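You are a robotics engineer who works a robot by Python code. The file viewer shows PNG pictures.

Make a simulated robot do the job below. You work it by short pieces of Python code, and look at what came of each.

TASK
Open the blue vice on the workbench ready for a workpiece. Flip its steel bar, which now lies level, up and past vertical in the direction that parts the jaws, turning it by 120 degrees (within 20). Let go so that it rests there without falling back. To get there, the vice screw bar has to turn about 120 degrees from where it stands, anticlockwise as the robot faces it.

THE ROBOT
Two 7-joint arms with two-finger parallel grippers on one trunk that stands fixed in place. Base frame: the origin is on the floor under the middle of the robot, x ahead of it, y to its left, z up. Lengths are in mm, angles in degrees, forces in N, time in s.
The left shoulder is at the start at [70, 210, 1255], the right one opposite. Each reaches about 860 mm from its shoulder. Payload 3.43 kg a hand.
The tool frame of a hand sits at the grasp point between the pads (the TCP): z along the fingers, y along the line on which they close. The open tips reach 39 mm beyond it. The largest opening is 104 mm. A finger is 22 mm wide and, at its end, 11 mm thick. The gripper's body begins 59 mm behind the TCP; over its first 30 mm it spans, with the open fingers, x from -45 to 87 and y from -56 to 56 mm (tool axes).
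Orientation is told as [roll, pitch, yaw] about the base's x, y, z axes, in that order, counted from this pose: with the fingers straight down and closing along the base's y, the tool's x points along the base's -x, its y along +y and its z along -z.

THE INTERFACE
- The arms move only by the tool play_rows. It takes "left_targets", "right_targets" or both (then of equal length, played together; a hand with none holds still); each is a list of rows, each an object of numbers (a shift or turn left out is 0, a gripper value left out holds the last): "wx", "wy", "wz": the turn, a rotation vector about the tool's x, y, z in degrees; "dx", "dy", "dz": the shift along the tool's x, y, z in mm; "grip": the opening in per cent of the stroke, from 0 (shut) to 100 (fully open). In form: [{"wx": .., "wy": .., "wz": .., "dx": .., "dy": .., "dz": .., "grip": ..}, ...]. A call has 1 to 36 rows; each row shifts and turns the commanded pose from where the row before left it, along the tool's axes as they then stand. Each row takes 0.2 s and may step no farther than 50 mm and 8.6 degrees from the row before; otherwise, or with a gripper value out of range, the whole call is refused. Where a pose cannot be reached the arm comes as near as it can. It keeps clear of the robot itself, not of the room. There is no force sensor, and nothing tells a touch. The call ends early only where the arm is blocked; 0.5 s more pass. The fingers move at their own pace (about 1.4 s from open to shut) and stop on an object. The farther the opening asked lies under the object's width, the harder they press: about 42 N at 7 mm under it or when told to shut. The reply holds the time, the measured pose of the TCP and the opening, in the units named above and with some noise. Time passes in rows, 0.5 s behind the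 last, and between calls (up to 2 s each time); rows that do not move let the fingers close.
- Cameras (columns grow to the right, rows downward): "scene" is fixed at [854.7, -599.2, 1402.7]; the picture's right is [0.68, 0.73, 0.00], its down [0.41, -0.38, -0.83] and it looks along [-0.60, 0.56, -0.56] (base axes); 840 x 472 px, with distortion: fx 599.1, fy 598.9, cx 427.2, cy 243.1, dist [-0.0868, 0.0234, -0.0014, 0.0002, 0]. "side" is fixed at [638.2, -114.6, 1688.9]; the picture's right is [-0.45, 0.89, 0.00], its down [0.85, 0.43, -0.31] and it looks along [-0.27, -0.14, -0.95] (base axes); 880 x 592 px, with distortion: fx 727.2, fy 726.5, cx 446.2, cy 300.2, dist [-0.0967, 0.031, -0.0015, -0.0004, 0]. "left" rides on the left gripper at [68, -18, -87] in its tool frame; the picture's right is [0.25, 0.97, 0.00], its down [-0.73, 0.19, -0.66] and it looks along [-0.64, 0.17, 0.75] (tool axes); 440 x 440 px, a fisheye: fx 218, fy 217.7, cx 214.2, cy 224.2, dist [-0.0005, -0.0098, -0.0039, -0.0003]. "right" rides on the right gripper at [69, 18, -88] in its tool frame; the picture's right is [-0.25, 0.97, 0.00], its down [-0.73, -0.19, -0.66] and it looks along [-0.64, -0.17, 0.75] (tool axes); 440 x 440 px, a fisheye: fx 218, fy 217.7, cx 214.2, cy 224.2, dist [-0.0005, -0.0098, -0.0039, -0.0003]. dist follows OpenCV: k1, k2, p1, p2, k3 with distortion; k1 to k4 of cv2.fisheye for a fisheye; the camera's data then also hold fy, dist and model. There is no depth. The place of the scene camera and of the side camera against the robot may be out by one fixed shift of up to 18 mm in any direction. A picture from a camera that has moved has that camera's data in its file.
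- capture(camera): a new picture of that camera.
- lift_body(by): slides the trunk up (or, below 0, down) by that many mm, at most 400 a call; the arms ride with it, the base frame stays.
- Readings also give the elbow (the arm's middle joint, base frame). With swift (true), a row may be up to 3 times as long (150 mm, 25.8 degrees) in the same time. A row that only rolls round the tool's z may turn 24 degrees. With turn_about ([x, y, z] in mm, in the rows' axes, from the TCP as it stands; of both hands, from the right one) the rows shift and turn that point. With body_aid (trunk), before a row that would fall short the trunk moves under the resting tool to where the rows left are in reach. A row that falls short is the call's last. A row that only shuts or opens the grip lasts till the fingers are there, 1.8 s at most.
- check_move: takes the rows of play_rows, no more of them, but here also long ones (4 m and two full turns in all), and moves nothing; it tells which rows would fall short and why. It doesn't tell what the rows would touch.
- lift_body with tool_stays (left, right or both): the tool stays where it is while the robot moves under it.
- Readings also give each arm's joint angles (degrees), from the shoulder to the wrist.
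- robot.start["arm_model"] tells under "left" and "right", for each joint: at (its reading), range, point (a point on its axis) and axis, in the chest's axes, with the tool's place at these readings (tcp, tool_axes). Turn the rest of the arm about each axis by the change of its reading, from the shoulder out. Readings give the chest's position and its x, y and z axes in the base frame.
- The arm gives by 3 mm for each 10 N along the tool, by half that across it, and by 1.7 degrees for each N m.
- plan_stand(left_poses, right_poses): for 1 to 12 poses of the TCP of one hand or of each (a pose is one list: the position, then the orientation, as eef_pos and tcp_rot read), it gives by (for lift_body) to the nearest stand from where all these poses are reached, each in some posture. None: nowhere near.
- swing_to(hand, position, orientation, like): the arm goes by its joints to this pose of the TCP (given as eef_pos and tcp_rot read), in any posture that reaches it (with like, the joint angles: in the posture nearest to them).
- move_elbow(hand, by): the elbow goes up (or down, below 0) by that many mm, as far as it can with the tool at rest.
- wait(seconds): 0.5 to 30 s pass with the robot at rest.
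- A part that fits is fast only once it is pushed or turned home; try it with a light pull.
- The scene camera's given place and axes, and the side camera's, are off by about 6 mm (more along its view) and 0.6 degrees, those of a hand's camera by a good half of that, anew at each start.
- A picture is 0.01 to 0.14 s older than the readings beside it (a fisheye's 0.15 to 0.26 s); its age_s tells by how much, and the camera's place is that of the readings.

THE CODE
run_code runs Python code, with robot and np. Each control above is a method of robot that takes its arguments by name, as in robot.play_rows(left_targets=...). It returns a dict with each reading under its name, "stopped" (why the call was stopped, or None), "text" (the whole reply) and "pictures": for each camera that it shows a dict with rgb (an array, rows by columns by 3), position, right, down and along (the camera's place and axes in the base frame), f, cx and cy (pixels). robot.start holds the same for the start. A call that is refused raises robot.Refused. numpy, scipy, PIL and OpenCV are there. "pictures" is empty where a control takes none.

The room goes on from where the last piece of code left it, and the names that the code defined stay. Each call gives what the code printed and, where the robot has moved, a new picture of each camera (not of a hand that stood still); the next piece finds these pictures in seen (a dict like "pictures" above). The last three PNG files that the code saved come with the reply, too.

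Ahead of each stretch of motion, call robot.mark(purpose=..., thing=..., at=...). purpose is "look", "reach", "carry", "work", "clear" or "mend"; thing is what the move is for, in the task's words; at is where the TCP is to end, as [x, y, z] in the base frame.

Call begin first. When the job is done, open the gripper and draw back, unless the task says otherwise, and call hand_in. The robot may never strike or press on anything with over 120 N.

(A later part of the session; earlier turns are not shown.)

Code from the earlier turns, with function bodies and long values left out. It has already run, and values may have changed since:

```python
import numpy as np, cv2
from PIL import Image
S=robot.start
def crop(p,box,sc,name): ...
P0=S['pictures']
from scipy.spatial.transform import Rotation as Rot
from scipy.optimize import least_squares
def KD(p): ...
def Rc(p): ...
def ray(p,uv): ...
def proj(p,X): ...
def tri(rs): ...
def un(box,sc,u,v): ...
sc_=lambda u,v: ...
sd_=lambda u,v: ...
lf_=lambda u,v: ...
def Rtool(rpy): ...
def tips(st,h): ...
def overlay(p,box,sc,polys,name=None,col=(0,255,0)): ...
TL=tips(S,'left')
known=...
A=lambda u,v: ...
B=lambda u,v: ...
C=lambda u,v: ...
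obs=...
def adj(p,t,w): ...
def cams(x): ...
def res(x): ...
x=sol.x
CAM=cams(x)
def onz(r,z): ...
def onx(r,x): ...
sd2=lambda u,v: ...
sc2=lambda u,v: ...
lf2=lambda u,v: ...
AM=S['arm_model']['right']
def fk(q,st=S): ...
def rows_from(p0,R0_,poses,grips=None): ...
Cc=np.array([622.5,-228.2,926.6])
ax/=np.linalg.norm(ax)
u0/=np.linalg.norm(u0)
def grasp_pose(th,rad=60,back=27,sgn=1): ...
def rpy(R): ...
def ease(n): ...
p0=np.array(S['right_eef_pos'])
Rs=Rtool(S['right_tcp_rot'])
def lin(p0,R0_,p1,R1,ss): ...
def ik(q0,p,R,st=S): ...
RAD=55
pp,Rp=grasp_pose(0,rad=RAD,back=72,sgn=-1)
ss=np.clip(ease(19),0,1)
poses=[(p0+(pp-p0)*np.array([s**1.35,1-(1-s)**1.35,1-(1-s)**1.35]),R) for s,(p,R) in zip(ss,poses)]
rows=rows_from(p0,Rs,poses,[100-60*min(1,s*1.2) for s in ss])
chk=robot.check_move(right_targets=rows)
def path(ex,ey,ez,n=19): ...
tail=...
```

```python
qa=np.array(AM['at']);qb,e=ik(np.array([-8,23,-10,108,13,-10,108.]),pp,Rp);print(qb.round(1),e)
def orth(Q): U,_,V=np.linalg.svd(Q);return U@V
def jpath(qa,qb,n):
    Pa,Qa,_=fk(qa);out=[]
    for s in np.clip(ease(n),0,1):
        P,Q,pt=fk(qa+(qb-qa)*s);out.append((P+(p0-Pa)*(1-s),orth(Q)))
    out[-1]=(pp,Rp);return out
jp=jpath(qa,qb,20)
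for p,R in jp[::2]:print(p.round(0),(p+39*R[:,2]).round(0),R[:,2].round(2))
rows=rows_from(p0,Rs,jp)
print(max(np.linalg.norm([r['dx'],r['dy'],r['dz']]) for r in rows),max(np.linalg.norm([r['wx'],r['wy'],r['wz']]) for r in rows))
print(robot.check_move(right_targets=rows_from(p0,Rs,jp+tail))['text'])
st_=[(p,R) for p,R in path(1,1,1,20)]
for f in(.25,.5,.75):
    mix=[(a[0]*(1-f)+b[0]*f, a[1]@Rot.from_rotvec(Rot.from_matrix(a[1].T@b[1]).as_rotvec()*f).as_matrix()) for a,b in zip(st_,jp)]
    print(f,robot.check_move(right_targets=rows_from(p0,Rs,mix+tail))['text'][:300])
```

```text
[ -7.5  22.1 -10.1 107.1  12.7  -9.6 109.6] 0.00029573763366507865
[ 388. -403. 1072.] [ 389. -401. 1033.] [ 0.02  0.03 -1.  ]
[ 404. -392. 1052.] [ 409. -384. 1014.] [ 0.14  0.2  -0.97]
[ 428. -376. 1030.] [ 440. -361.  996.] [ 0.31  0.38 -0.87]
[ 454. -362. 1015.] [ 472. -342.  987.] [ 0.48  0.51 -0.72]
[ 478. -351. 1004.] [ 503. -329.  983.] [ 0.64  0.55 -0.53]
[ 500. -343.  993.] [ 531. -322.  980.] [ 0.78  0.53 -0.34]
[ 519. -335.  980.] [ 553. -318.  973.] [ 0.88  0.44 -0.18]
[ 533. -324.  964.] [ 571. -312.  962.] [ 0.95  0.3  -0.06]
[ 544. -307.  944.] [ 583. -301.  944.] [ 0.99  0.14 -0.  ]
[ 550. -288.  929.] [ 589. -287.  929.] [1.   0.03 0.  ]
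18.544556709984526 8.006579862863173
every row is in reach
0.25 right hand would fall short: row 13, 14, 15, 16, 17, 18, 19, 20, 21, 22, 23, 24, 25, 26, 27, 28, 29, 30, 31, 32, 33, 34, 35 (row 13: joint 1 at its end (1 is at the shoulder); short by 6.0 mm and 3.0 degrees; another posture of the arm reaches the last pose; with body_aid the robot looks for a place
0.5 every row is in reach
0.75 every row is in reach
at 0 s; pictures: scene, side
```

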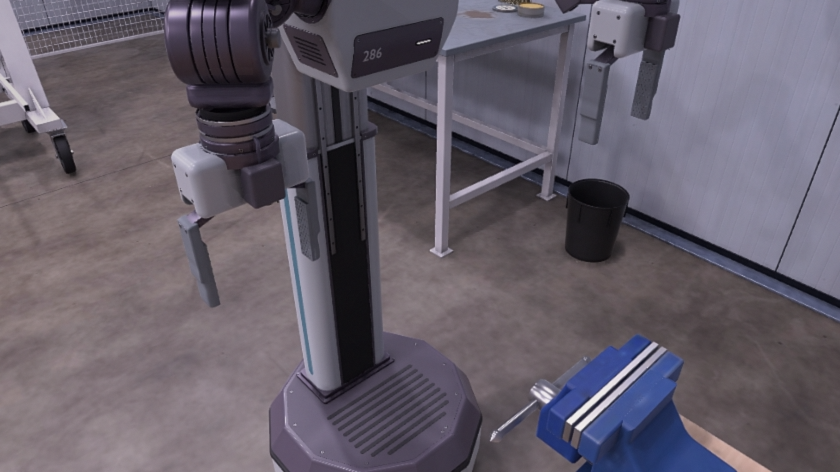

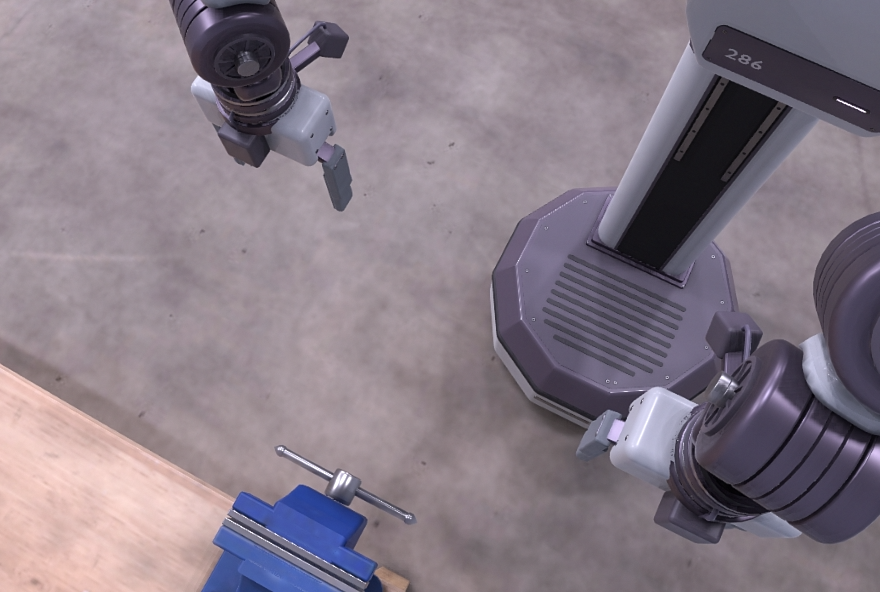

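```python
ss=np.clip(ease(20),0,1)
rows=rows_from(p0,Rs,jp,[100-60*min(1,s*1.2) for s in ss])
robot.mark(purpose='reach',thing='steel bar of the blue vice',at=pp.round(1).tolist())
r1=robot.play_rows(right_targets=rows);print(r1['text']);print(pp,rpy(Rp))
print(Rot.from_matrix(Rp.T@Rtool(r1['right_tcp_rot'])).as_rotvec(degrees=True))
```

```text
time: 3.8
left_eef_pos: [513.6, 9.2, 1163.9]
left_tcp_rot: [0.2, 0.2, 0.1]
left_opening: 103.7
left_joint angles: [140.7, -4.0, -139.9, 91.6, -34.2, 49.2, -172.3]
left_elbow: [316.7, 165.9, 1511.8]
right_eef_pos: [503.5, -341.0, 991.9]
right_tcp_rot: [69.9, -26.1, -48.3]
right_opening: 58.0
right_joint angles: [-65.0, 111.1, 2.6, 113.2, 45.4, -0.9, 139.7]
right_elbow: [200.6, -539.2, 1278.9]
right hand out of reach, approached as far as the arm can: row 12 (row 12: joint 1 at its end (1 is at the shoulder); short by 8.0 mm and 5.0 degrees)
right joints allow a turn about the tool's z of: [30.0, -310.0]
trunk travel left (down, up): [-750.0, 190.0]
chest position: [4.2, -2.4, 1253.3]
chest axes: [[1.0, 0.0, -0.0033], [0.0, 1.0, 0.0021], [0.0033, -0.0021, 1.0]]
[ 550.77584156 -283.54831172  925.50023368] [ 90.           1.14574852 -89.71352349]
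[  9.86230727  35.64250477 -32.76861235]
at 4 s; pictures: scene, right, side
```

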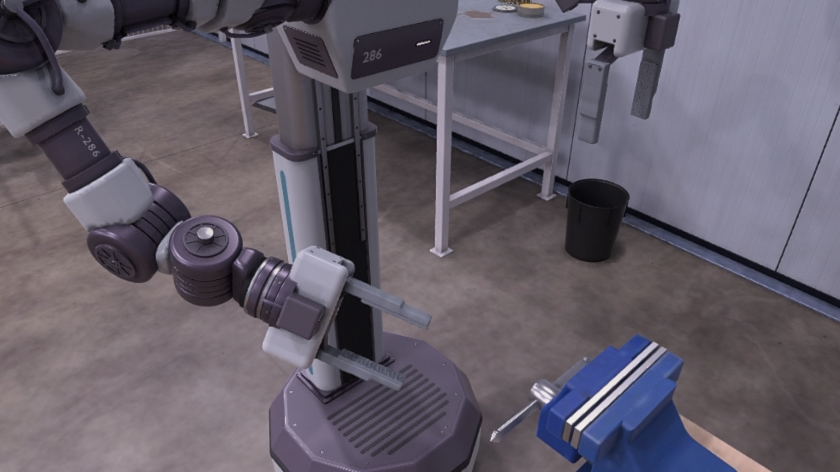

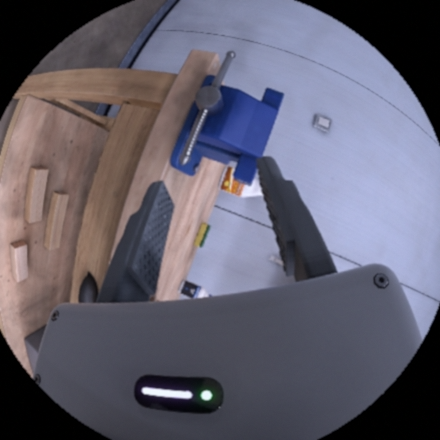

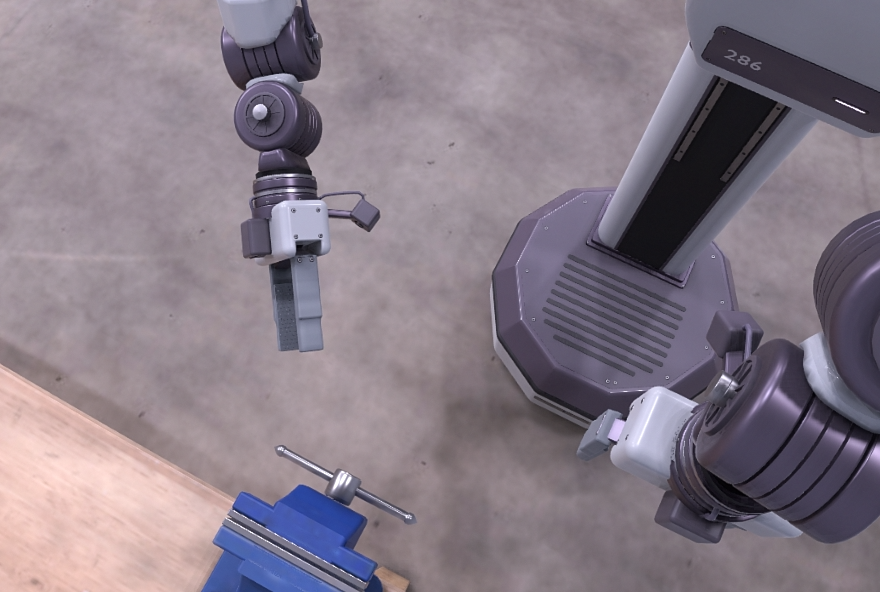

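```python
P1=dict(seen)
qa=np.array(r1['right_joint angles'])
print(fk(qa,r1)[0],r1['right_eef_pos'])
for qq in(qb,ik(np.array([-25,60,-20,110,25,-15,110.]),pp,Rp,r1)[0],ik(np.array([-10,45,-30,110,25,-25,110.]),pp,Rp,r1)[0]):
    print(qq.round(0))
    for s in np.linspace(0,1,7):
        P,Q,pt=fk(qa+(qq-qa)*s,r1);print('  ',P.round(0),(P+39*Q[:,2]).round(0),pt[3].round(0))
def barpts(Cc,u,L=75.5): return np.array([Cc+u*L,Cc,Cc-u*L])
print(proj(P1['right'],barpts(Cc,u0)))
overlay(P1['right'],(150,35,300,195),6,[barpts(Cc,u0)],'a.png');
```

```text
[ 500.21131834 -339.14018372  994.34221102] [503.5, -341.0, 991.9]
[ -7.  22. -10. 107.  13. -10. 110.]
   [ 500. -339.  994.] [ 532. -319.  982.] [ 200. -540. 1281.]
   [ 490. -415. 1003.] [ 526. -403.  993.] [ 119. -562. 1251.]
   [ 473. -462.  991.] [ 511. -456.  984.] [  52. -561. 1194.]
   [ 463. -471.  962.] [ 501. -470.  957.] [  10. -535. 1120.]
   [ 472. -442.  930.] [ 510. -444.  926.] [  -3. -486. 1041.]
   [ 503. -377.  911.] [ 541. -379.  909.] [  15. -419.  971.]
   [ 550. -283.  924.] [ 589. -282.  924.] [  56. -338.  921.]
[ -4.  33. -25. 107.  27. -12. 116.]
   [ 500. -339.  994.] [ 532. -319.  982.] [ 200. -540. 1281.]
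   [ 491. -415. 1004.] [ 527. -403.  995.] [ 127. -561. 1257.]
   [ 474. -461.  994.] [ 512. -455.  987.] [  67. -563. 1207.]
   [ 465. -471.  967.] [ 504. -470.  962.] [  29. -545. 1141.]
   [ 474. -443.  935.] [ 513. -445.  932.] [  18. -509. 1067.]
   [ 505. -379.  916.] [ 544. -380.  914.] [  36. -456.  998.]
   [ 551. -284.  926.] [ 590. -283.  926.] [  78. -390.  946.]
[ -3.  34. -28. 106.  30. -12. 117.]
   [ 500. -339.  994.] [ 532. -319.  982.] [ 200. -540. 1281.]
   [ 491. -415. 1005.] [ 527. -403.  995.] [ 128. -561. 1258.]
   [ 474. -461.  995.] [ 512. -455.  988.] [  69. -563. 1210.]
   [ 465. -472.  968.] [ 504. -471.  963.] [  32. -547. 1144.]
   [ 475. -444.  936.] [ 513. -445.  933.] [  22. -512. 1071.]
   [ 505. -379.  917.] [ 544. -381.  915.] [  41. -461. 1003.]
   [ 551. -284.  926.] [ 590. -283.  926.] [  83. -398.  951.]
[[184.8117316  157.00750788]
 [210.03330051  99.19201732]
 [232.58212563  53.72914261]]
at 4 s; pictures: a.png
```

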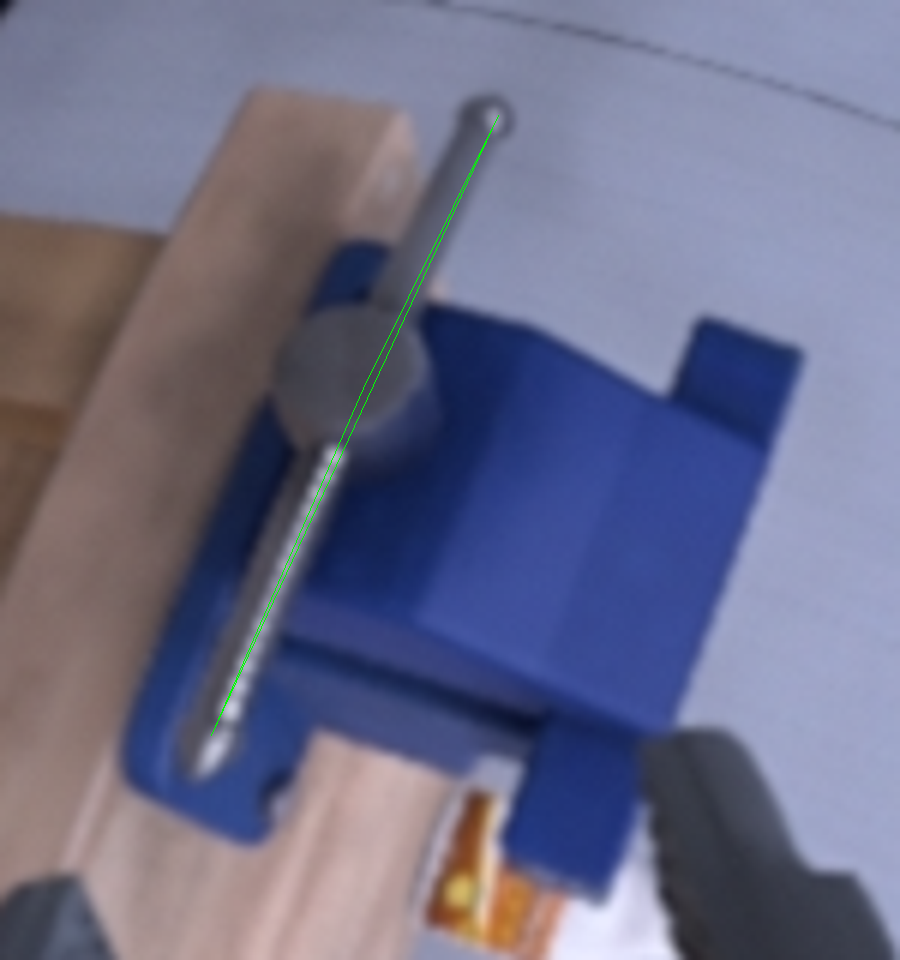

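```python
p1=np.array(r1['right_eef_pos']);R1=Rtool(r1['right_tcp_rot'])
q=qa.copy();Pq,Qq,_=fk(q,r1);Qq=orth(Qq)
for z in(1230,1180,1130,1080,1030,990):
    def f(qq):
        P,Q,pt=fk(qq,r1);return np.r_[P-Pq,Rot.from_matrix(Qq.T@orth(Q)).as_rotvec(degrees=True)*4,pt[3][2]-z]
    s=least_squares(f,q);q=s.x;print(z,q.round(0),fk(q,r1)[2][3].round(0),round(s.cost,2))
robot.mark(purpose='reach',thing='steel bar of the blue vice',at=pp.round(1).tolist())
r2=robot.move_elbow(hand='right',by=-220);print(r2['text'])
p2=np.array(r2['right_eef_pos']);R2=Rtool(r2['right_tcp_rot'])
ap=lin(p2,R2,pp,Rp,np.clip(ease(9),0,1))
print(robot.check_move(right_targets=rows_from(p2,R2,ap+tail))['text'])
```

```text
1230 [-93.  97.  49. 114.  22.   2. 134.] [ 132. -560. 1230.] 0.0
1180 [-183.   99.  152.  115.    5.    3.  129.] [  93. -558. 1180.] 0.0
1130 [-195.  109.  175.  115.  -11.    3.  125.] [  69. -544. 1130.] 0.0
1080 [-194.  119.  187.  114.  -26.    2.  120.] [  58. -521. 1080.] 0.0
1030 [-190.  130.  197.  113.  -43.   -0.  116.] [  60. -487. 1030.] 0.0
990 [-185.  140.  205.  112.  -58.   -3.  112.] [  75. -450.  990.] 0.0
time: 4.2
left_eef_pos: [513.9, 9.1, 1163.4]
left_tcp_rot: [0.2, 0.2, 0.1]
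left_opening: 103.7
left_joint angles: [140.6, -4.0, -139.9, 91.6, -34.2, 49.1, -172.3]
left_elbow: [316.7, 165.9, 1511.8]
right_eef_pos: [503.7, -341.1, 991.7]
right_tcp_rot: [69.9, -26.1, -48.3]
right_opening: 58.0
right_joint angles: [-65.1, 111.1, 2.7, 113.2, 45.5, -0.9, 139.7]
right_elbow: [200.6, -539.2, 1278.9]
right hand out of reach, approached as far as the arm can: row 1
trunk travel left (down, up): [-750.0, 190.0]
chest position: [4.4, -2.4, 1253.3]
chest axes: [[1.0, 0.0, -0.0034], [0.0, 1.0, 0.0022], [0.0034, -0.0022, 1.0]]
right hand would fall short: row 1, 2, 3, 4, 5, 6, 7, 8, 9, 10, 11, 12, 13, 14, 15, 16, 17, 18, 19, 20, 21, 22, 23, 24 (row 1: joint 1 at its end (1 is at the shoulder); short by 4.0 mm and 2.0 degrees; another posture of the arm reaches the last pose; with body_aid the robot looks for a place from which the rows are in reach)
at 4 s; pictures: scene, side
```

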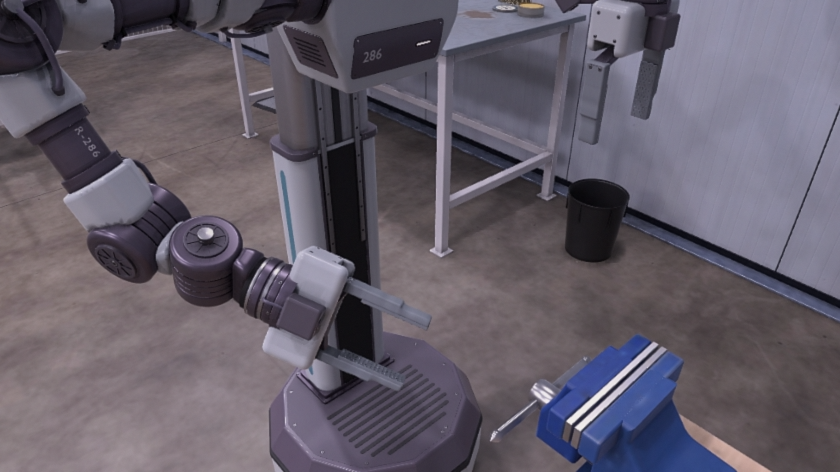

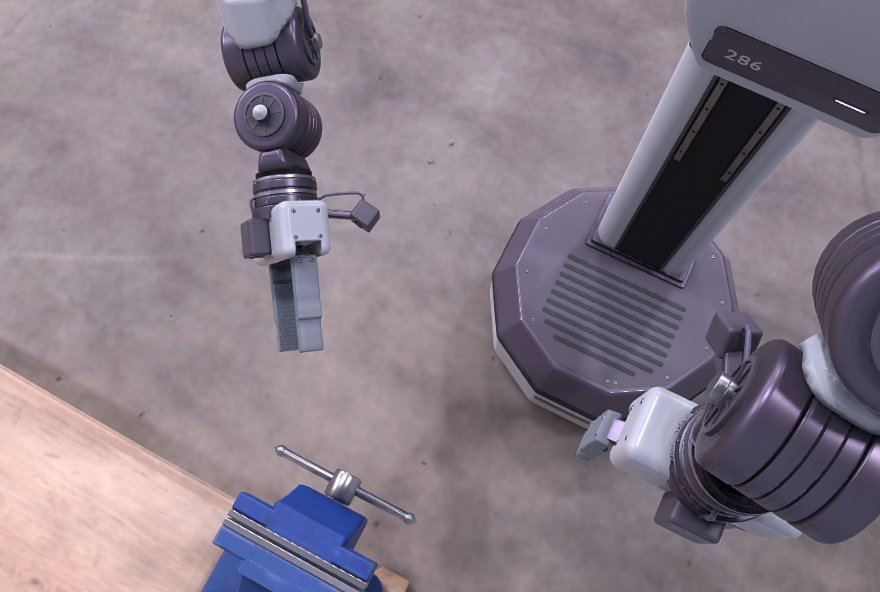

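```python
pp,Rp=grasp_pose(0,rad=RAD,back=80,sgn=-1)
qt,e=ik(np.array([-4,33,-25,107,27,-12,116.]),pp,Rp,r2);print(qt.round(1),e)
robot.mark(purpose='reach',thing='steel bar of the blue vice',at=pp.round(1).tolist())
r3=robot.swing_to(hand='right',position=pp.round(2).tolist(),orientation=rpy(Rp).round(2).tolist(),like=qt.round(1).tolist());print(r3['text'])
print(pp,Rot.from_matrix(Rp.T@Rtool(r3['right_tcp_rot'])).as_rotvec(degrees=True))
```

```text
[ -5.1  32.8 -24.8 107.9  27.9 -11.4 115.7] 0.00019308211219002918
time: 7.6
left_eef_pos: [513.6, 8.9, 1163.5]
left_tcp_rot: [0.3, 0.1, 0.1]
left_opening: 103.7
left_joint angles: [140.4, -4.2, -139.9, 91.5, -34.2, 49.0, -172.2]
left_elbow: [311.1, 165.5, 1512.2]
right_eef_pos: [543.4, -282.3, 925.9]
right_tcp_rot: [89.7, 1.0, -89.7]
right_opening: 58.0
right_joint angles: [-6.0, 31.4, -22.9, 108.6, 26.2, -11.5, 114.5]
right_elbow: [64.8, -385.7, 944.5]
trunk travel left (down, up): [-750.0, 190.0]
chest position: [4.5, -2.8, 1254.6]
chest axes: [[1.0, 0.0, -0.003], [0.0, 1.0, 0.0014], [0.003, -0.0014, 1.0]]
[ 542.77594156 -283.58831122  925.50023368] [ 0.30025305  0.01313952 -0.14578359]
at 8 s; pictures: scene, right, side
```

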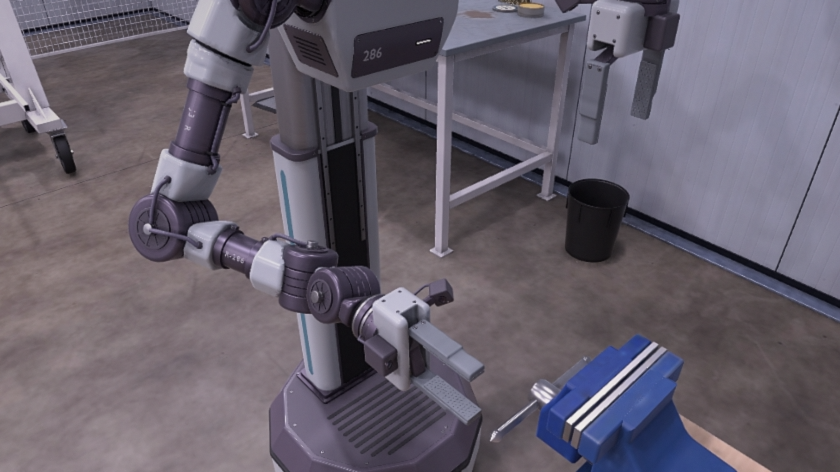

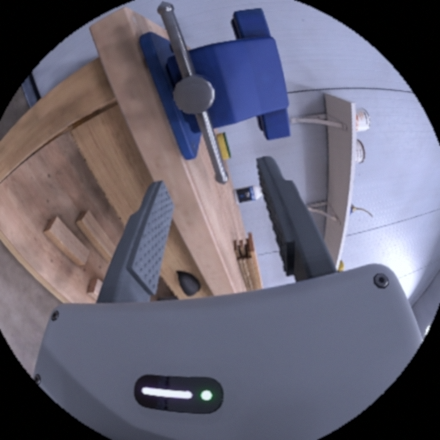

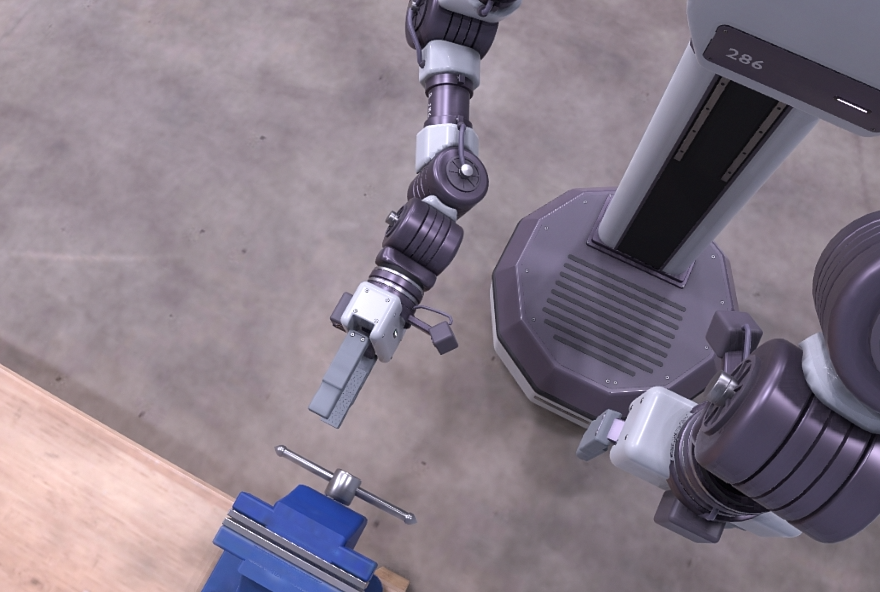

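```python
P3=dict(seen)
T3=tips(r3,'right')
overlay(P3['right'],(130,0,300,220),5,[barpts(Cc,u0)]+list(T3),'a.png')
def cam(n,pic): q=dict(CAM[n]);q['rgb']=pic[n]['rgb'];return q
overlay(cam('side',P3),(260,370,430,530),6,[barpts(Cc,u0)]+list(T3),'b.png')
overlay(cam('scene',P3),(430,335,610,455),6,[barpts(Cc,u0)]+list(T3),'c.png');
```

```text
at 8 s; pictures: a.png, b.png, c.png
```

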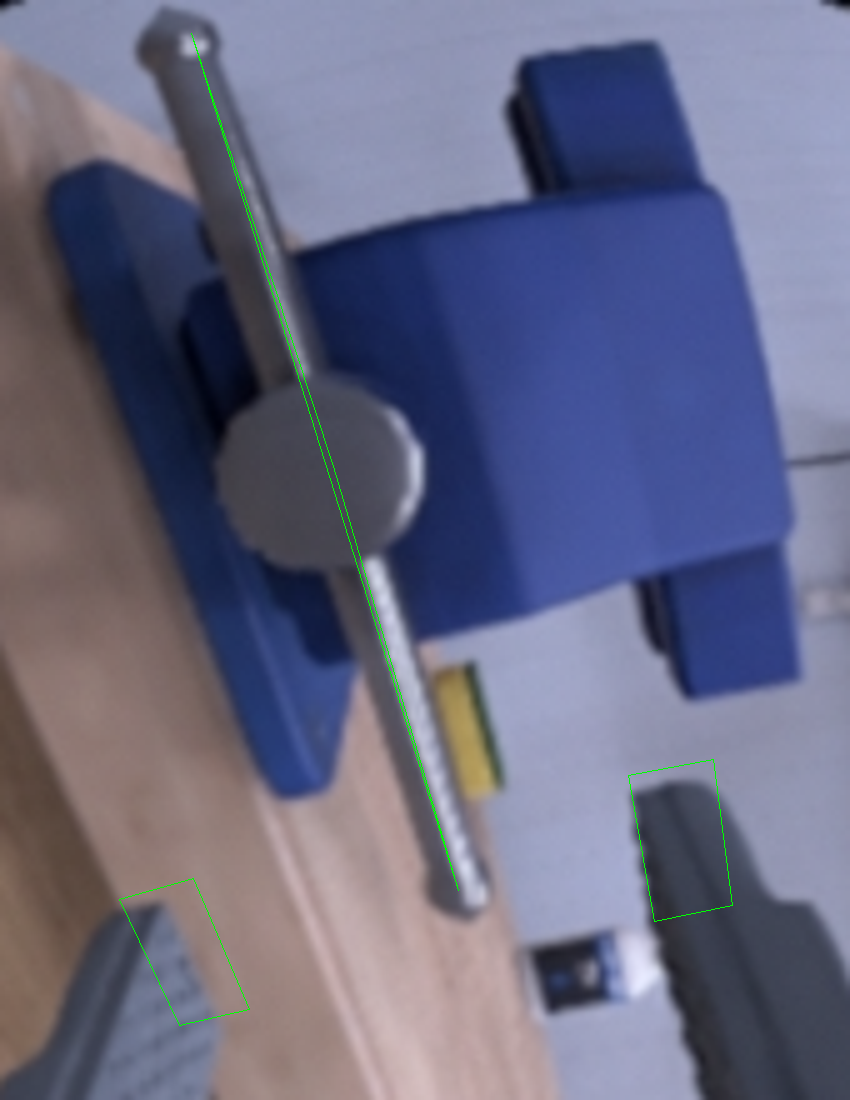

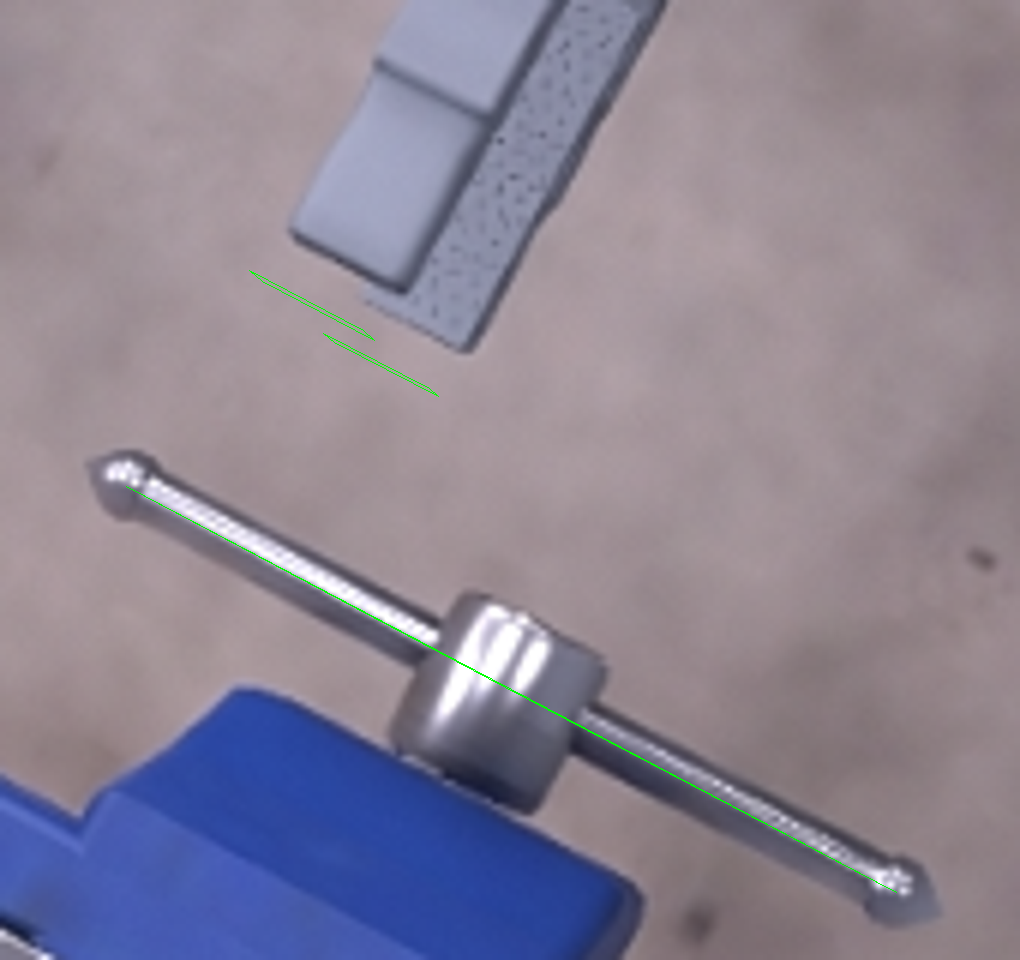

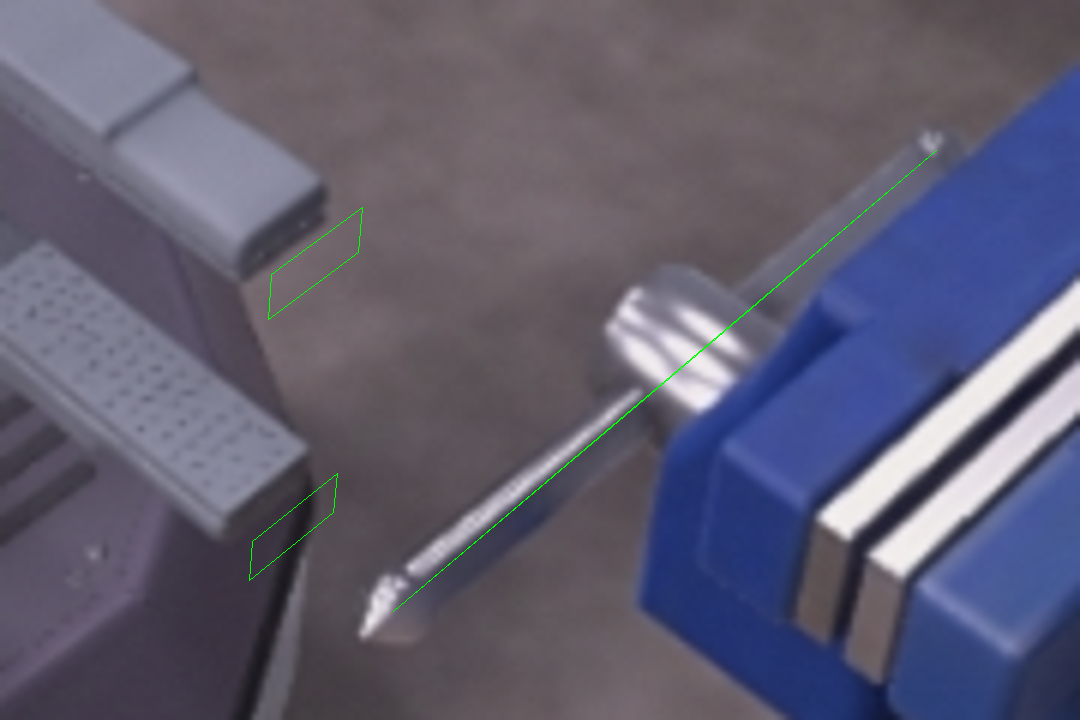

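```python
T1=tips(r1,'right')
a=overlay(cam('side',P1),(260,310,340,370),8,list(T1));b=overlay(cam('scene',P1),(370,300,450,400),8,list(T1))
im=np.zeros((800,1280,3),np.uint8);im[:480,:640]=a;im[:,640:]=b;Image.fromarray(im).save('a.png')
a=overlay(P0['right'],(100,130,330,230),5,list(tips(S,'right')));b=overlay(P3['right'],(100,130,330,230),5,list(T3))
Image.fromarray(np.vstack([a,b])).save('b.png')
overlay(P0['left'],(100,130,330,230),5,list(tips(S,'left')),'c.png');
```

```text
at 8 s; pictures: a.png, b.png, c.png
```

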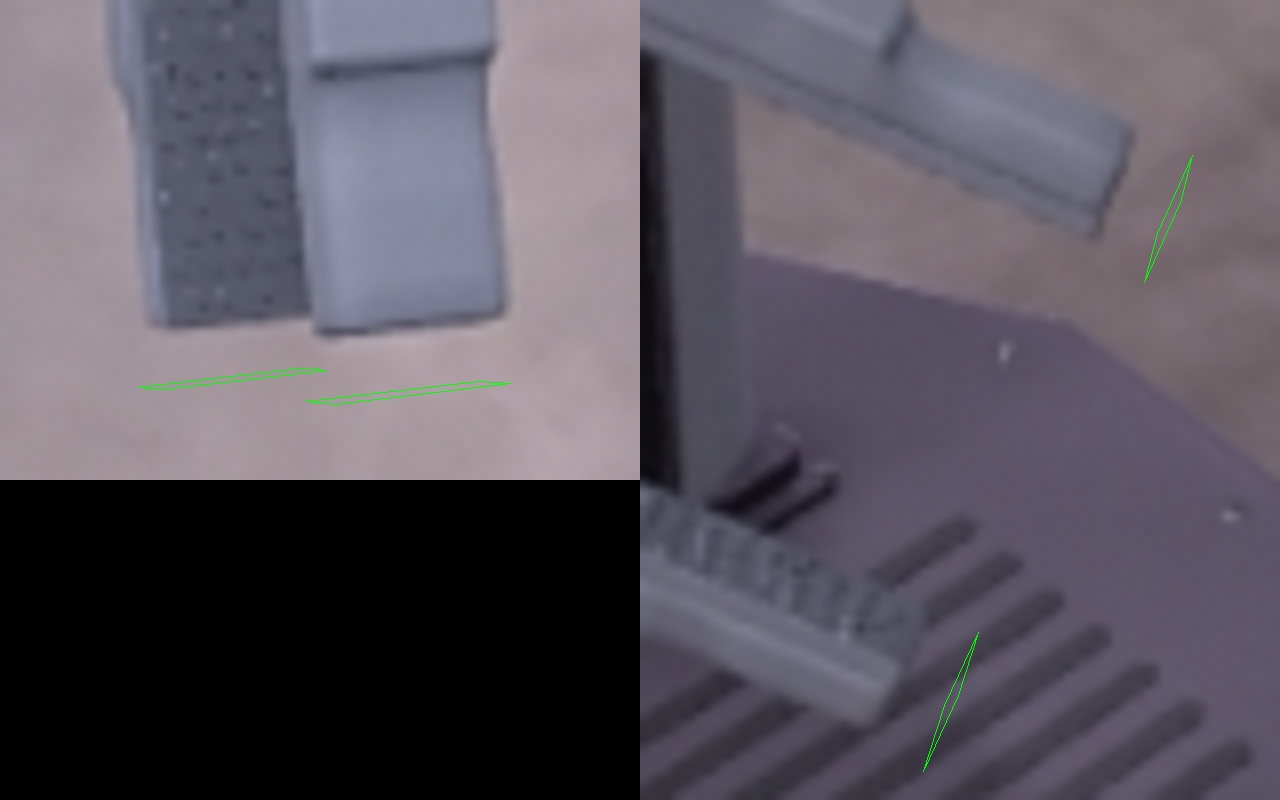

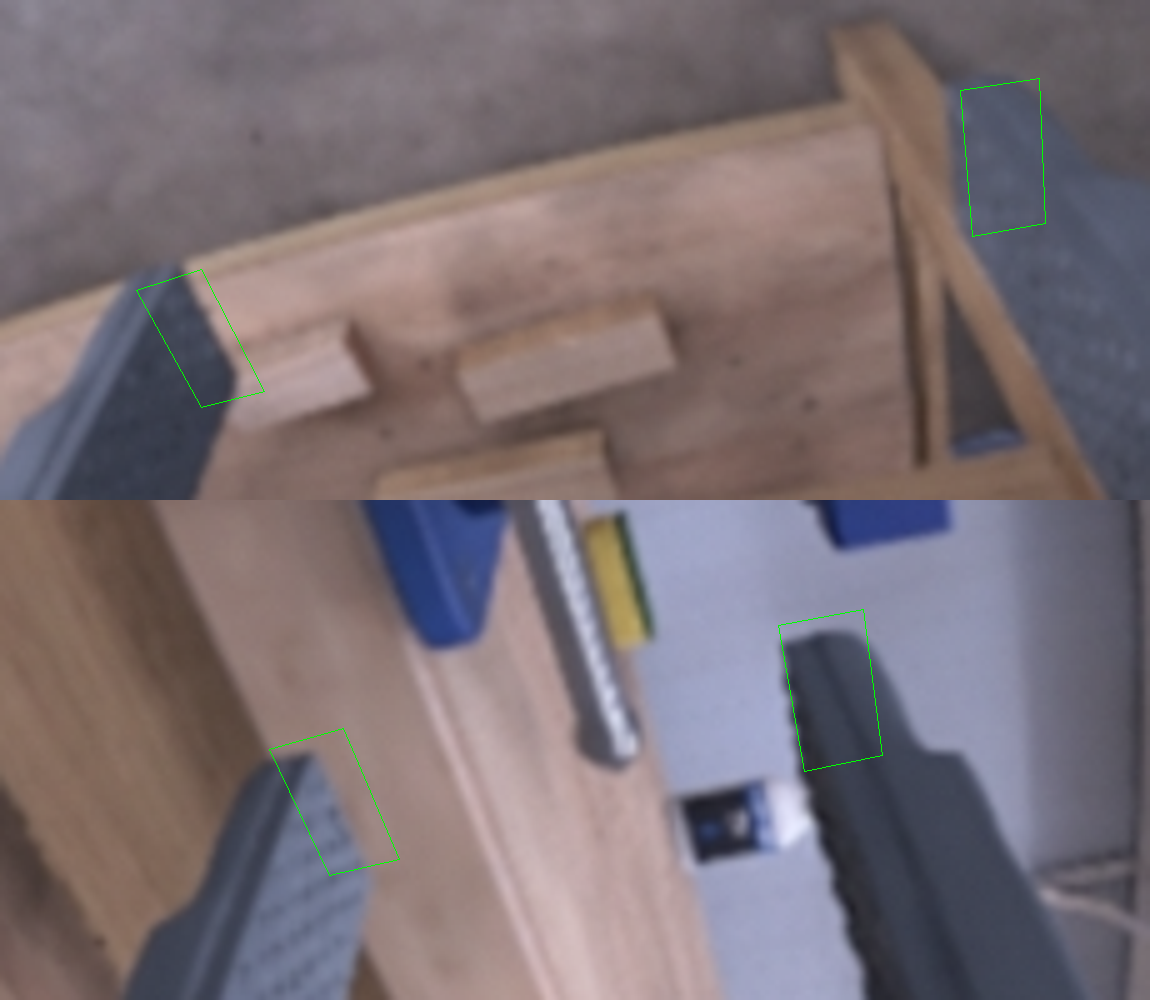

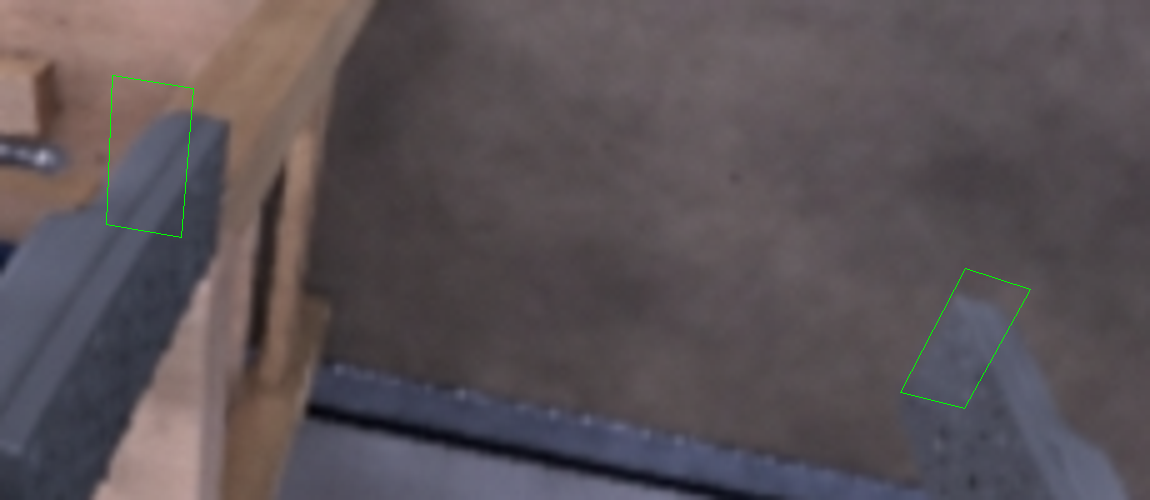

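```python
def tp(st,h,s,x,y,L):
    p=np.array(st[h+'_eef_pos']);R=Rtool(st[h+'_tcp_rot']);o=st[h+'_opening']/2
    return p+R@np.array([x,s*(o+y),L])
# list predicted corner pixels, to tie corners to indices
for n,pic,T,box,sc in(('side',P3,T3,(260,370),6),('scene',P3,T3,(430,335),6),('side',P1,T1,(260,310),8),('scene',P1,T1,(370,300),8)):
    print(n,[((proj(CAM[n],t)-box+.5)*sc-.5).round().tolist() for t in T])
for pic,T in((P0,tips(S,'right')),(P3,T3)):
    print([((proj(pic['right'],t)-(100,130)+.5)*5-.5).round().tolist() for t in T])
print([((proj(P0['left'],t)-(100,130)+.5)*5-.5).round().tolist() for t in TL])
```

```text
side [[[323.0, 333.0], [429.0, 388.0], [438.0, 396.0], [334.0, 342.0]], [[262.0, 281.0], [374.0, 340.0], [363.0, 330.0], [249.0, 270.0]]]
scene [[[252.0, 541.0], [337.0, 473.0], [333.0, 512.0], [249.0, 580.0]], [[268.0, 319.0], [358.0, 252.0], [362.0, 207.0], [271.0, 274.0]]]
side [[[163.0, 389.0], [326.0, 370.0], [299.0, 368.0], [138.0, 387.0]], [[305.0, 401.0], [479.0, 381.0], [510.0, 383.0], [335.0, 404.0]]]
scene [[[318.0, 695.0], [338.0, 632.0], [304.0, 705.0], [283.0, 771.0]], [[504.0, 282.0], [517.0, 233.0], [552.0, 155.0], [540.0, 202.0]]]
[[[264.0, 391.0], [201.0, 269.0], [136.0, 290.0], [201.0, 407.0]], [[972.0, 236.0], [960.0, 90.0], [1039.0, 78.0], [1045.0, 223.0]]]
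[[[399.0, 359.0], [343.0, 228.0], [269.0, 249.0], [329.0, 375.0]], [[804.0, 271.0], [778.0, 125.0], [863.0, 109.0], [882.0, 255.0]]]
[[[181.0, 237.0], [193.0, 88.0], [112.0, 75.0], [106.0, 224.0]], [[900.0, 392.0], [965.0, 268.0], [1030.0, 289.0], [964.0, 408.0]]]
at 8 s; pictures: none, as the robot has not moved
```

```python
# (camera key, state, hand, side, x, y, pixel)
K2=[('side',r3,'right',-1,11,0,un((260,370),6,467,352)),('side',r3,'right',-1,-11,0,un((260,370),6,363,298)),
('side',r3,'right',1,-11,11,un((260,370),6,287,228)),('side',r3,'right',1,11,11,un((260,370),6,402,288)),
('scene',r3,'right',-1,-11,0,un((430,335),6,226,512)),('scene',r3,'right',-1,11,0,un((430,335),6,310,447)),
('scene',r3,'right',1,-11,0,un((430,335),6,240,284)),('scene',r3,'right',1,11,0,un((430,335),6,327,220)),
('side',r1,'right',-1,-11,0,un((260,310),8,168,328)),('side',r1,'right',1,-11,0,un((260,310),8,313,335)),('side',r1,'right',1,11,11,un((260,310),8,514,316)),
('scene',r1,'right',1,-11,0,un((370,300),8,1098-640,240)),('scene',r1,'right',-1,-11,0,un((370,300),8,905-640,668)),
('r0',S,'right',-1,11,0,un((100,130),5,181,261)),('r0',S,'right',-1,-11,0,un((100,130),5,239,377)),('r0',S,'right',1,11,0,un((100,130),5,945,87)),
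('r3',r3,'right',-1,11,0,un((100,130),5,314,252)),('r3',r3,'right',-1,-11,0,un((100,130),5,374,378)),('r3',r3,'right',1,11,0,un((100,130),5,782,143)),
('left',S,'left',-1,11,0,un((100,130),5,230,122)),('left',S,'left',1,11,0,un((100,130),5,955,293))]
obs2={k:list(v) for k,v in obs.items()}
obs2['Rball']+=[('r1',un((150,35),6,210,745)),('r3',un((130,0),5,459,886))]
obs2['Lball']+=[('r1',un((150,35),6,486,121)),('r3',un((130,0),5,179,46))]
obs2['hubfront']=[('r1',un((150,35),6,349,374)),('r3',un((130,0),5,319,472)),('side',un((260,370),6,538,625))]
obs2['castR']+=[('r3',un((130,0),5,795,532))];obs2['castL']+=[('r3',un((130,0),5,718,185))]
names2=list(obs2)
def hadj(p,t,w):
    R=Rc(p).T;return adj(p,R@t,R@w)
def cams2(x):
    c=cams(x)
    for k,pic in(('r0',P0),('r1',P1),('r3',P3)):c[k]=hadj(pic['right'],x[21:24],x[24:27])
    return c
def res2(x):
    c=cams2(x);r=[x[0:3]/10,x[3:6]/4,x[6:9]/.4,x[9:12]/4,x[12:15]/.4,x[15:18]/2,x[18:21]/.25,x[21:24]/2,x[24:27]/.25,[(x[27]-39)/2]]
    for n,X,uv in known:r.append((proj(c[n],X+np.array([0,0,39-x[27]]))[0]-uv)/1.2)
    for n,st,h,s,a,b,uv in K2:r.append((proj(c[n],tp(st,h,s,a,b,x[27] if st is S else x[28]))[0]-uv)/1.2)
    for i,k in enumerate(names2):
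        for n,uv in obs2[k]:r.append((proj(c[n],x[29+3*i:32+3*i])[0]-uv)/.8)
    return np.concatenate(r)
x02=np.r_[x[:21],np.zeros(6),39,31,x[21:],610,-228,926]
so=least_squares(res2,x02);x2=so.x;print(x2[:29].round(2),so.cost)
sd=np.sqrt(np.diag(np.linalg.inv(so.jac.T@so.jac)));print(sd[27:29])
PT={k:x2[29+3*i:32+3*i] for i,k in enumerate(names2)}
for i,k in enumerate(names2):print(k,PT[k].round(1),sd[29+3*i:32+3*i].round(1))
print(res2(x2)[28:].round(1))
CAM=cams2(x2)
```

```text
[-9.99 -6.    1.36  5.5  -5.24  1.79  0.54 -0.35  0.51 -7.1   4.28 -1.57
  0.12  0.17  0.18 -5.7  -2.39  3.81 -0.56 -0.2   0.09  2.32  0.93  1.02
  0.11 -0.04 -0.12 39.74 31.27] 37.98970890882229
[0.71895444 0.54999311]
Rball [ 624.2 -305.5  927. ] [0.7 0.5 0.6]
Rtip [ 624.  -313.4  926.1] [0.8 0.7 1.2]
Lball [ 623.1 -154.8  927.7] [0.7 0.6 0.7]
Ltip [ 623.  -146.3  925.5] [1.  0.9 3.1]
jawRfront [ 690.6 -299.2 1004.5] [0.7 0.7 1.1]
jawLfront [ 690.1 -157.4 1005. ] [0.7 0.8 1.3]
jawRback [ 705.7 -300.  1005.8] [0.7 0.8 1.2]
castR [ 666.2 -265.4 1005.1] [0.7 0.6 0.8]
castL [ 664.8 -194.3 1005.2] [0.7 0.6 0.8]
hubfront [ 612.4 -229.7  927.6] [0.9 0.5 0.6]
[ 1.1 -0.4  0.6  0.3 -0.8  0.4 -0.6 -0.1  0.3  0.1  0.5 -0.2  0.2 -0.3
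 -0.3 -0.5 -0.2 -0.5 -0.5 -0.6  0.2 -0.2 -0.2  0.2  0.4  0.4  0.7  0.1
  0.8 -0.2  0.4 -0.6 -0.6 -0.5 -0.8 -0.5 -0.7  0.2 -0.8  0.1 -0.5 -0.2
 -0.4 -0.5 -0.4  0.7 -0.1  0.4  0.2  0.3 -0.4  0.4 -0.   0.4 -1.1  1.2
 -0.2 -0.4  0.9 -0.   1.7  0.9 -0.1 -1.1  0.  -0.3  0.1  1.2 -1.6 -0.2
 -0.6 -1.3  1.1 -0.3  0.2 -0.5  0.3  0.6 -1.4  0.5 -0.5 -0.2 -0.1  0.5
  0.1  0.2  0.3 -0.1 -0.4  0.2  0.1  1.  -0.3 -0.5 -0.1  0.3 -0.2 -0.2
  0.1 -1.  -0.1 -0.1  0.2  0.2  0.1  0.2  0.3 -0.2 -0.2  0.4  0.1  0.
  0.  -0.1  0.6  0.2  0.  -0.7  0.  -0.6 -0.2  0.2 -0.5  0.4  0.   0.1
  0.4  0.1  0.2  0.3 -0.6 -1.4  0.7  0.6 -0.1  0.7]
at 8 s; pictures: none, as the robot has not moved
```

```python
Cc=np.array([623.6,-230.0,927.4]);u0=np.array([0.005,-1,-0.004]);u0-=ax*(u0@ax);u0/=np.linalg.norm(u0)
BACK=9.5
pg,Rg=grasp_pose(0,rad=RAD,back=BACK,sgn=-1)
p3=np.array(r3['right_eef_pos']);R3=Rtool(r3['right_tcp_rot'])
ss=np.clip(ease(6),0,1)
poses=lin(p3,R3,pg,Rg,ss)
rows=rows_from(p3,R3,poses,[48,40,33,28,28,28])+[{'grip':0}]
turn=[grasp_pose(t,rad=RAD,back=BACK,sgn=-1) for t in np.arange(8,129,8)]
chk=robot.check_move(right_targets=rows_from(p3,R3,poses+turn));print(chk['text'])
if 'every row' in chk['text']:
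    robot.mark(purpose='reach',thing='steel bar of the blue vice',at=pg.round(1).tolist())
    r4=robot.play_rows(right_targets=rows);print(r4['text']);print(pg,Rot.from_matrix(Rg.T@Rtool(r4['right_tcp_rot'])).as_rotvec(degrees=True))
    P4={c:robot.capture(camera=c)['pictures'][c] for c in('scene','side','right')}
    crop(P4['side'],(250,380,430,540),6,'a.png');crop(P4['scene'],(430,335,610,472),6,'b.png');crop(P4['right'],(100,0,330,260),4,'c.png')
```

```text
every row is in reach
time: 10.7
left_eef_pos: [514.1, 8.9, 1161.6]
left_tcp_rot: [0.2, 0.2, 0.1]
left_opening: 103.7
left_joint angles: [140.5, -4.2, -139.8, 91.6, -34.2, 49.0, -172.2]
left_elbow: [312.2, 164.1, 1512.2]
right_eef_pos: [615.9, -287.1, 925.1]
right_tcp_rot: [90.0, 0.1, -89.6]
right_opening: 10.0
right_joint angles: [5.3, 28.6, -23.0, 96.8, 20.6, -10.7, 116.4]
right_elbow: [128.1, -370.3, 944.2]
right joints allow a turn about the tool's z of: [90.0, -320.0]
trunk travel left (down, up): [-750.0, 190.0]
chest position: [3.9, -1.0, 1254.6]
chest axes: [[1.0, 0.0002, -0.0042], [-0.0002, 1.0, 0.0011], [0.0042, -0.0011, 1.0]]
[ 614.37511311 -285.04637194  927.18000451] [ 0.00032611  0.11352305 -0.12917899]
at 11 s; pictures: scene, right, side, a.png, b.png, c.png
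```

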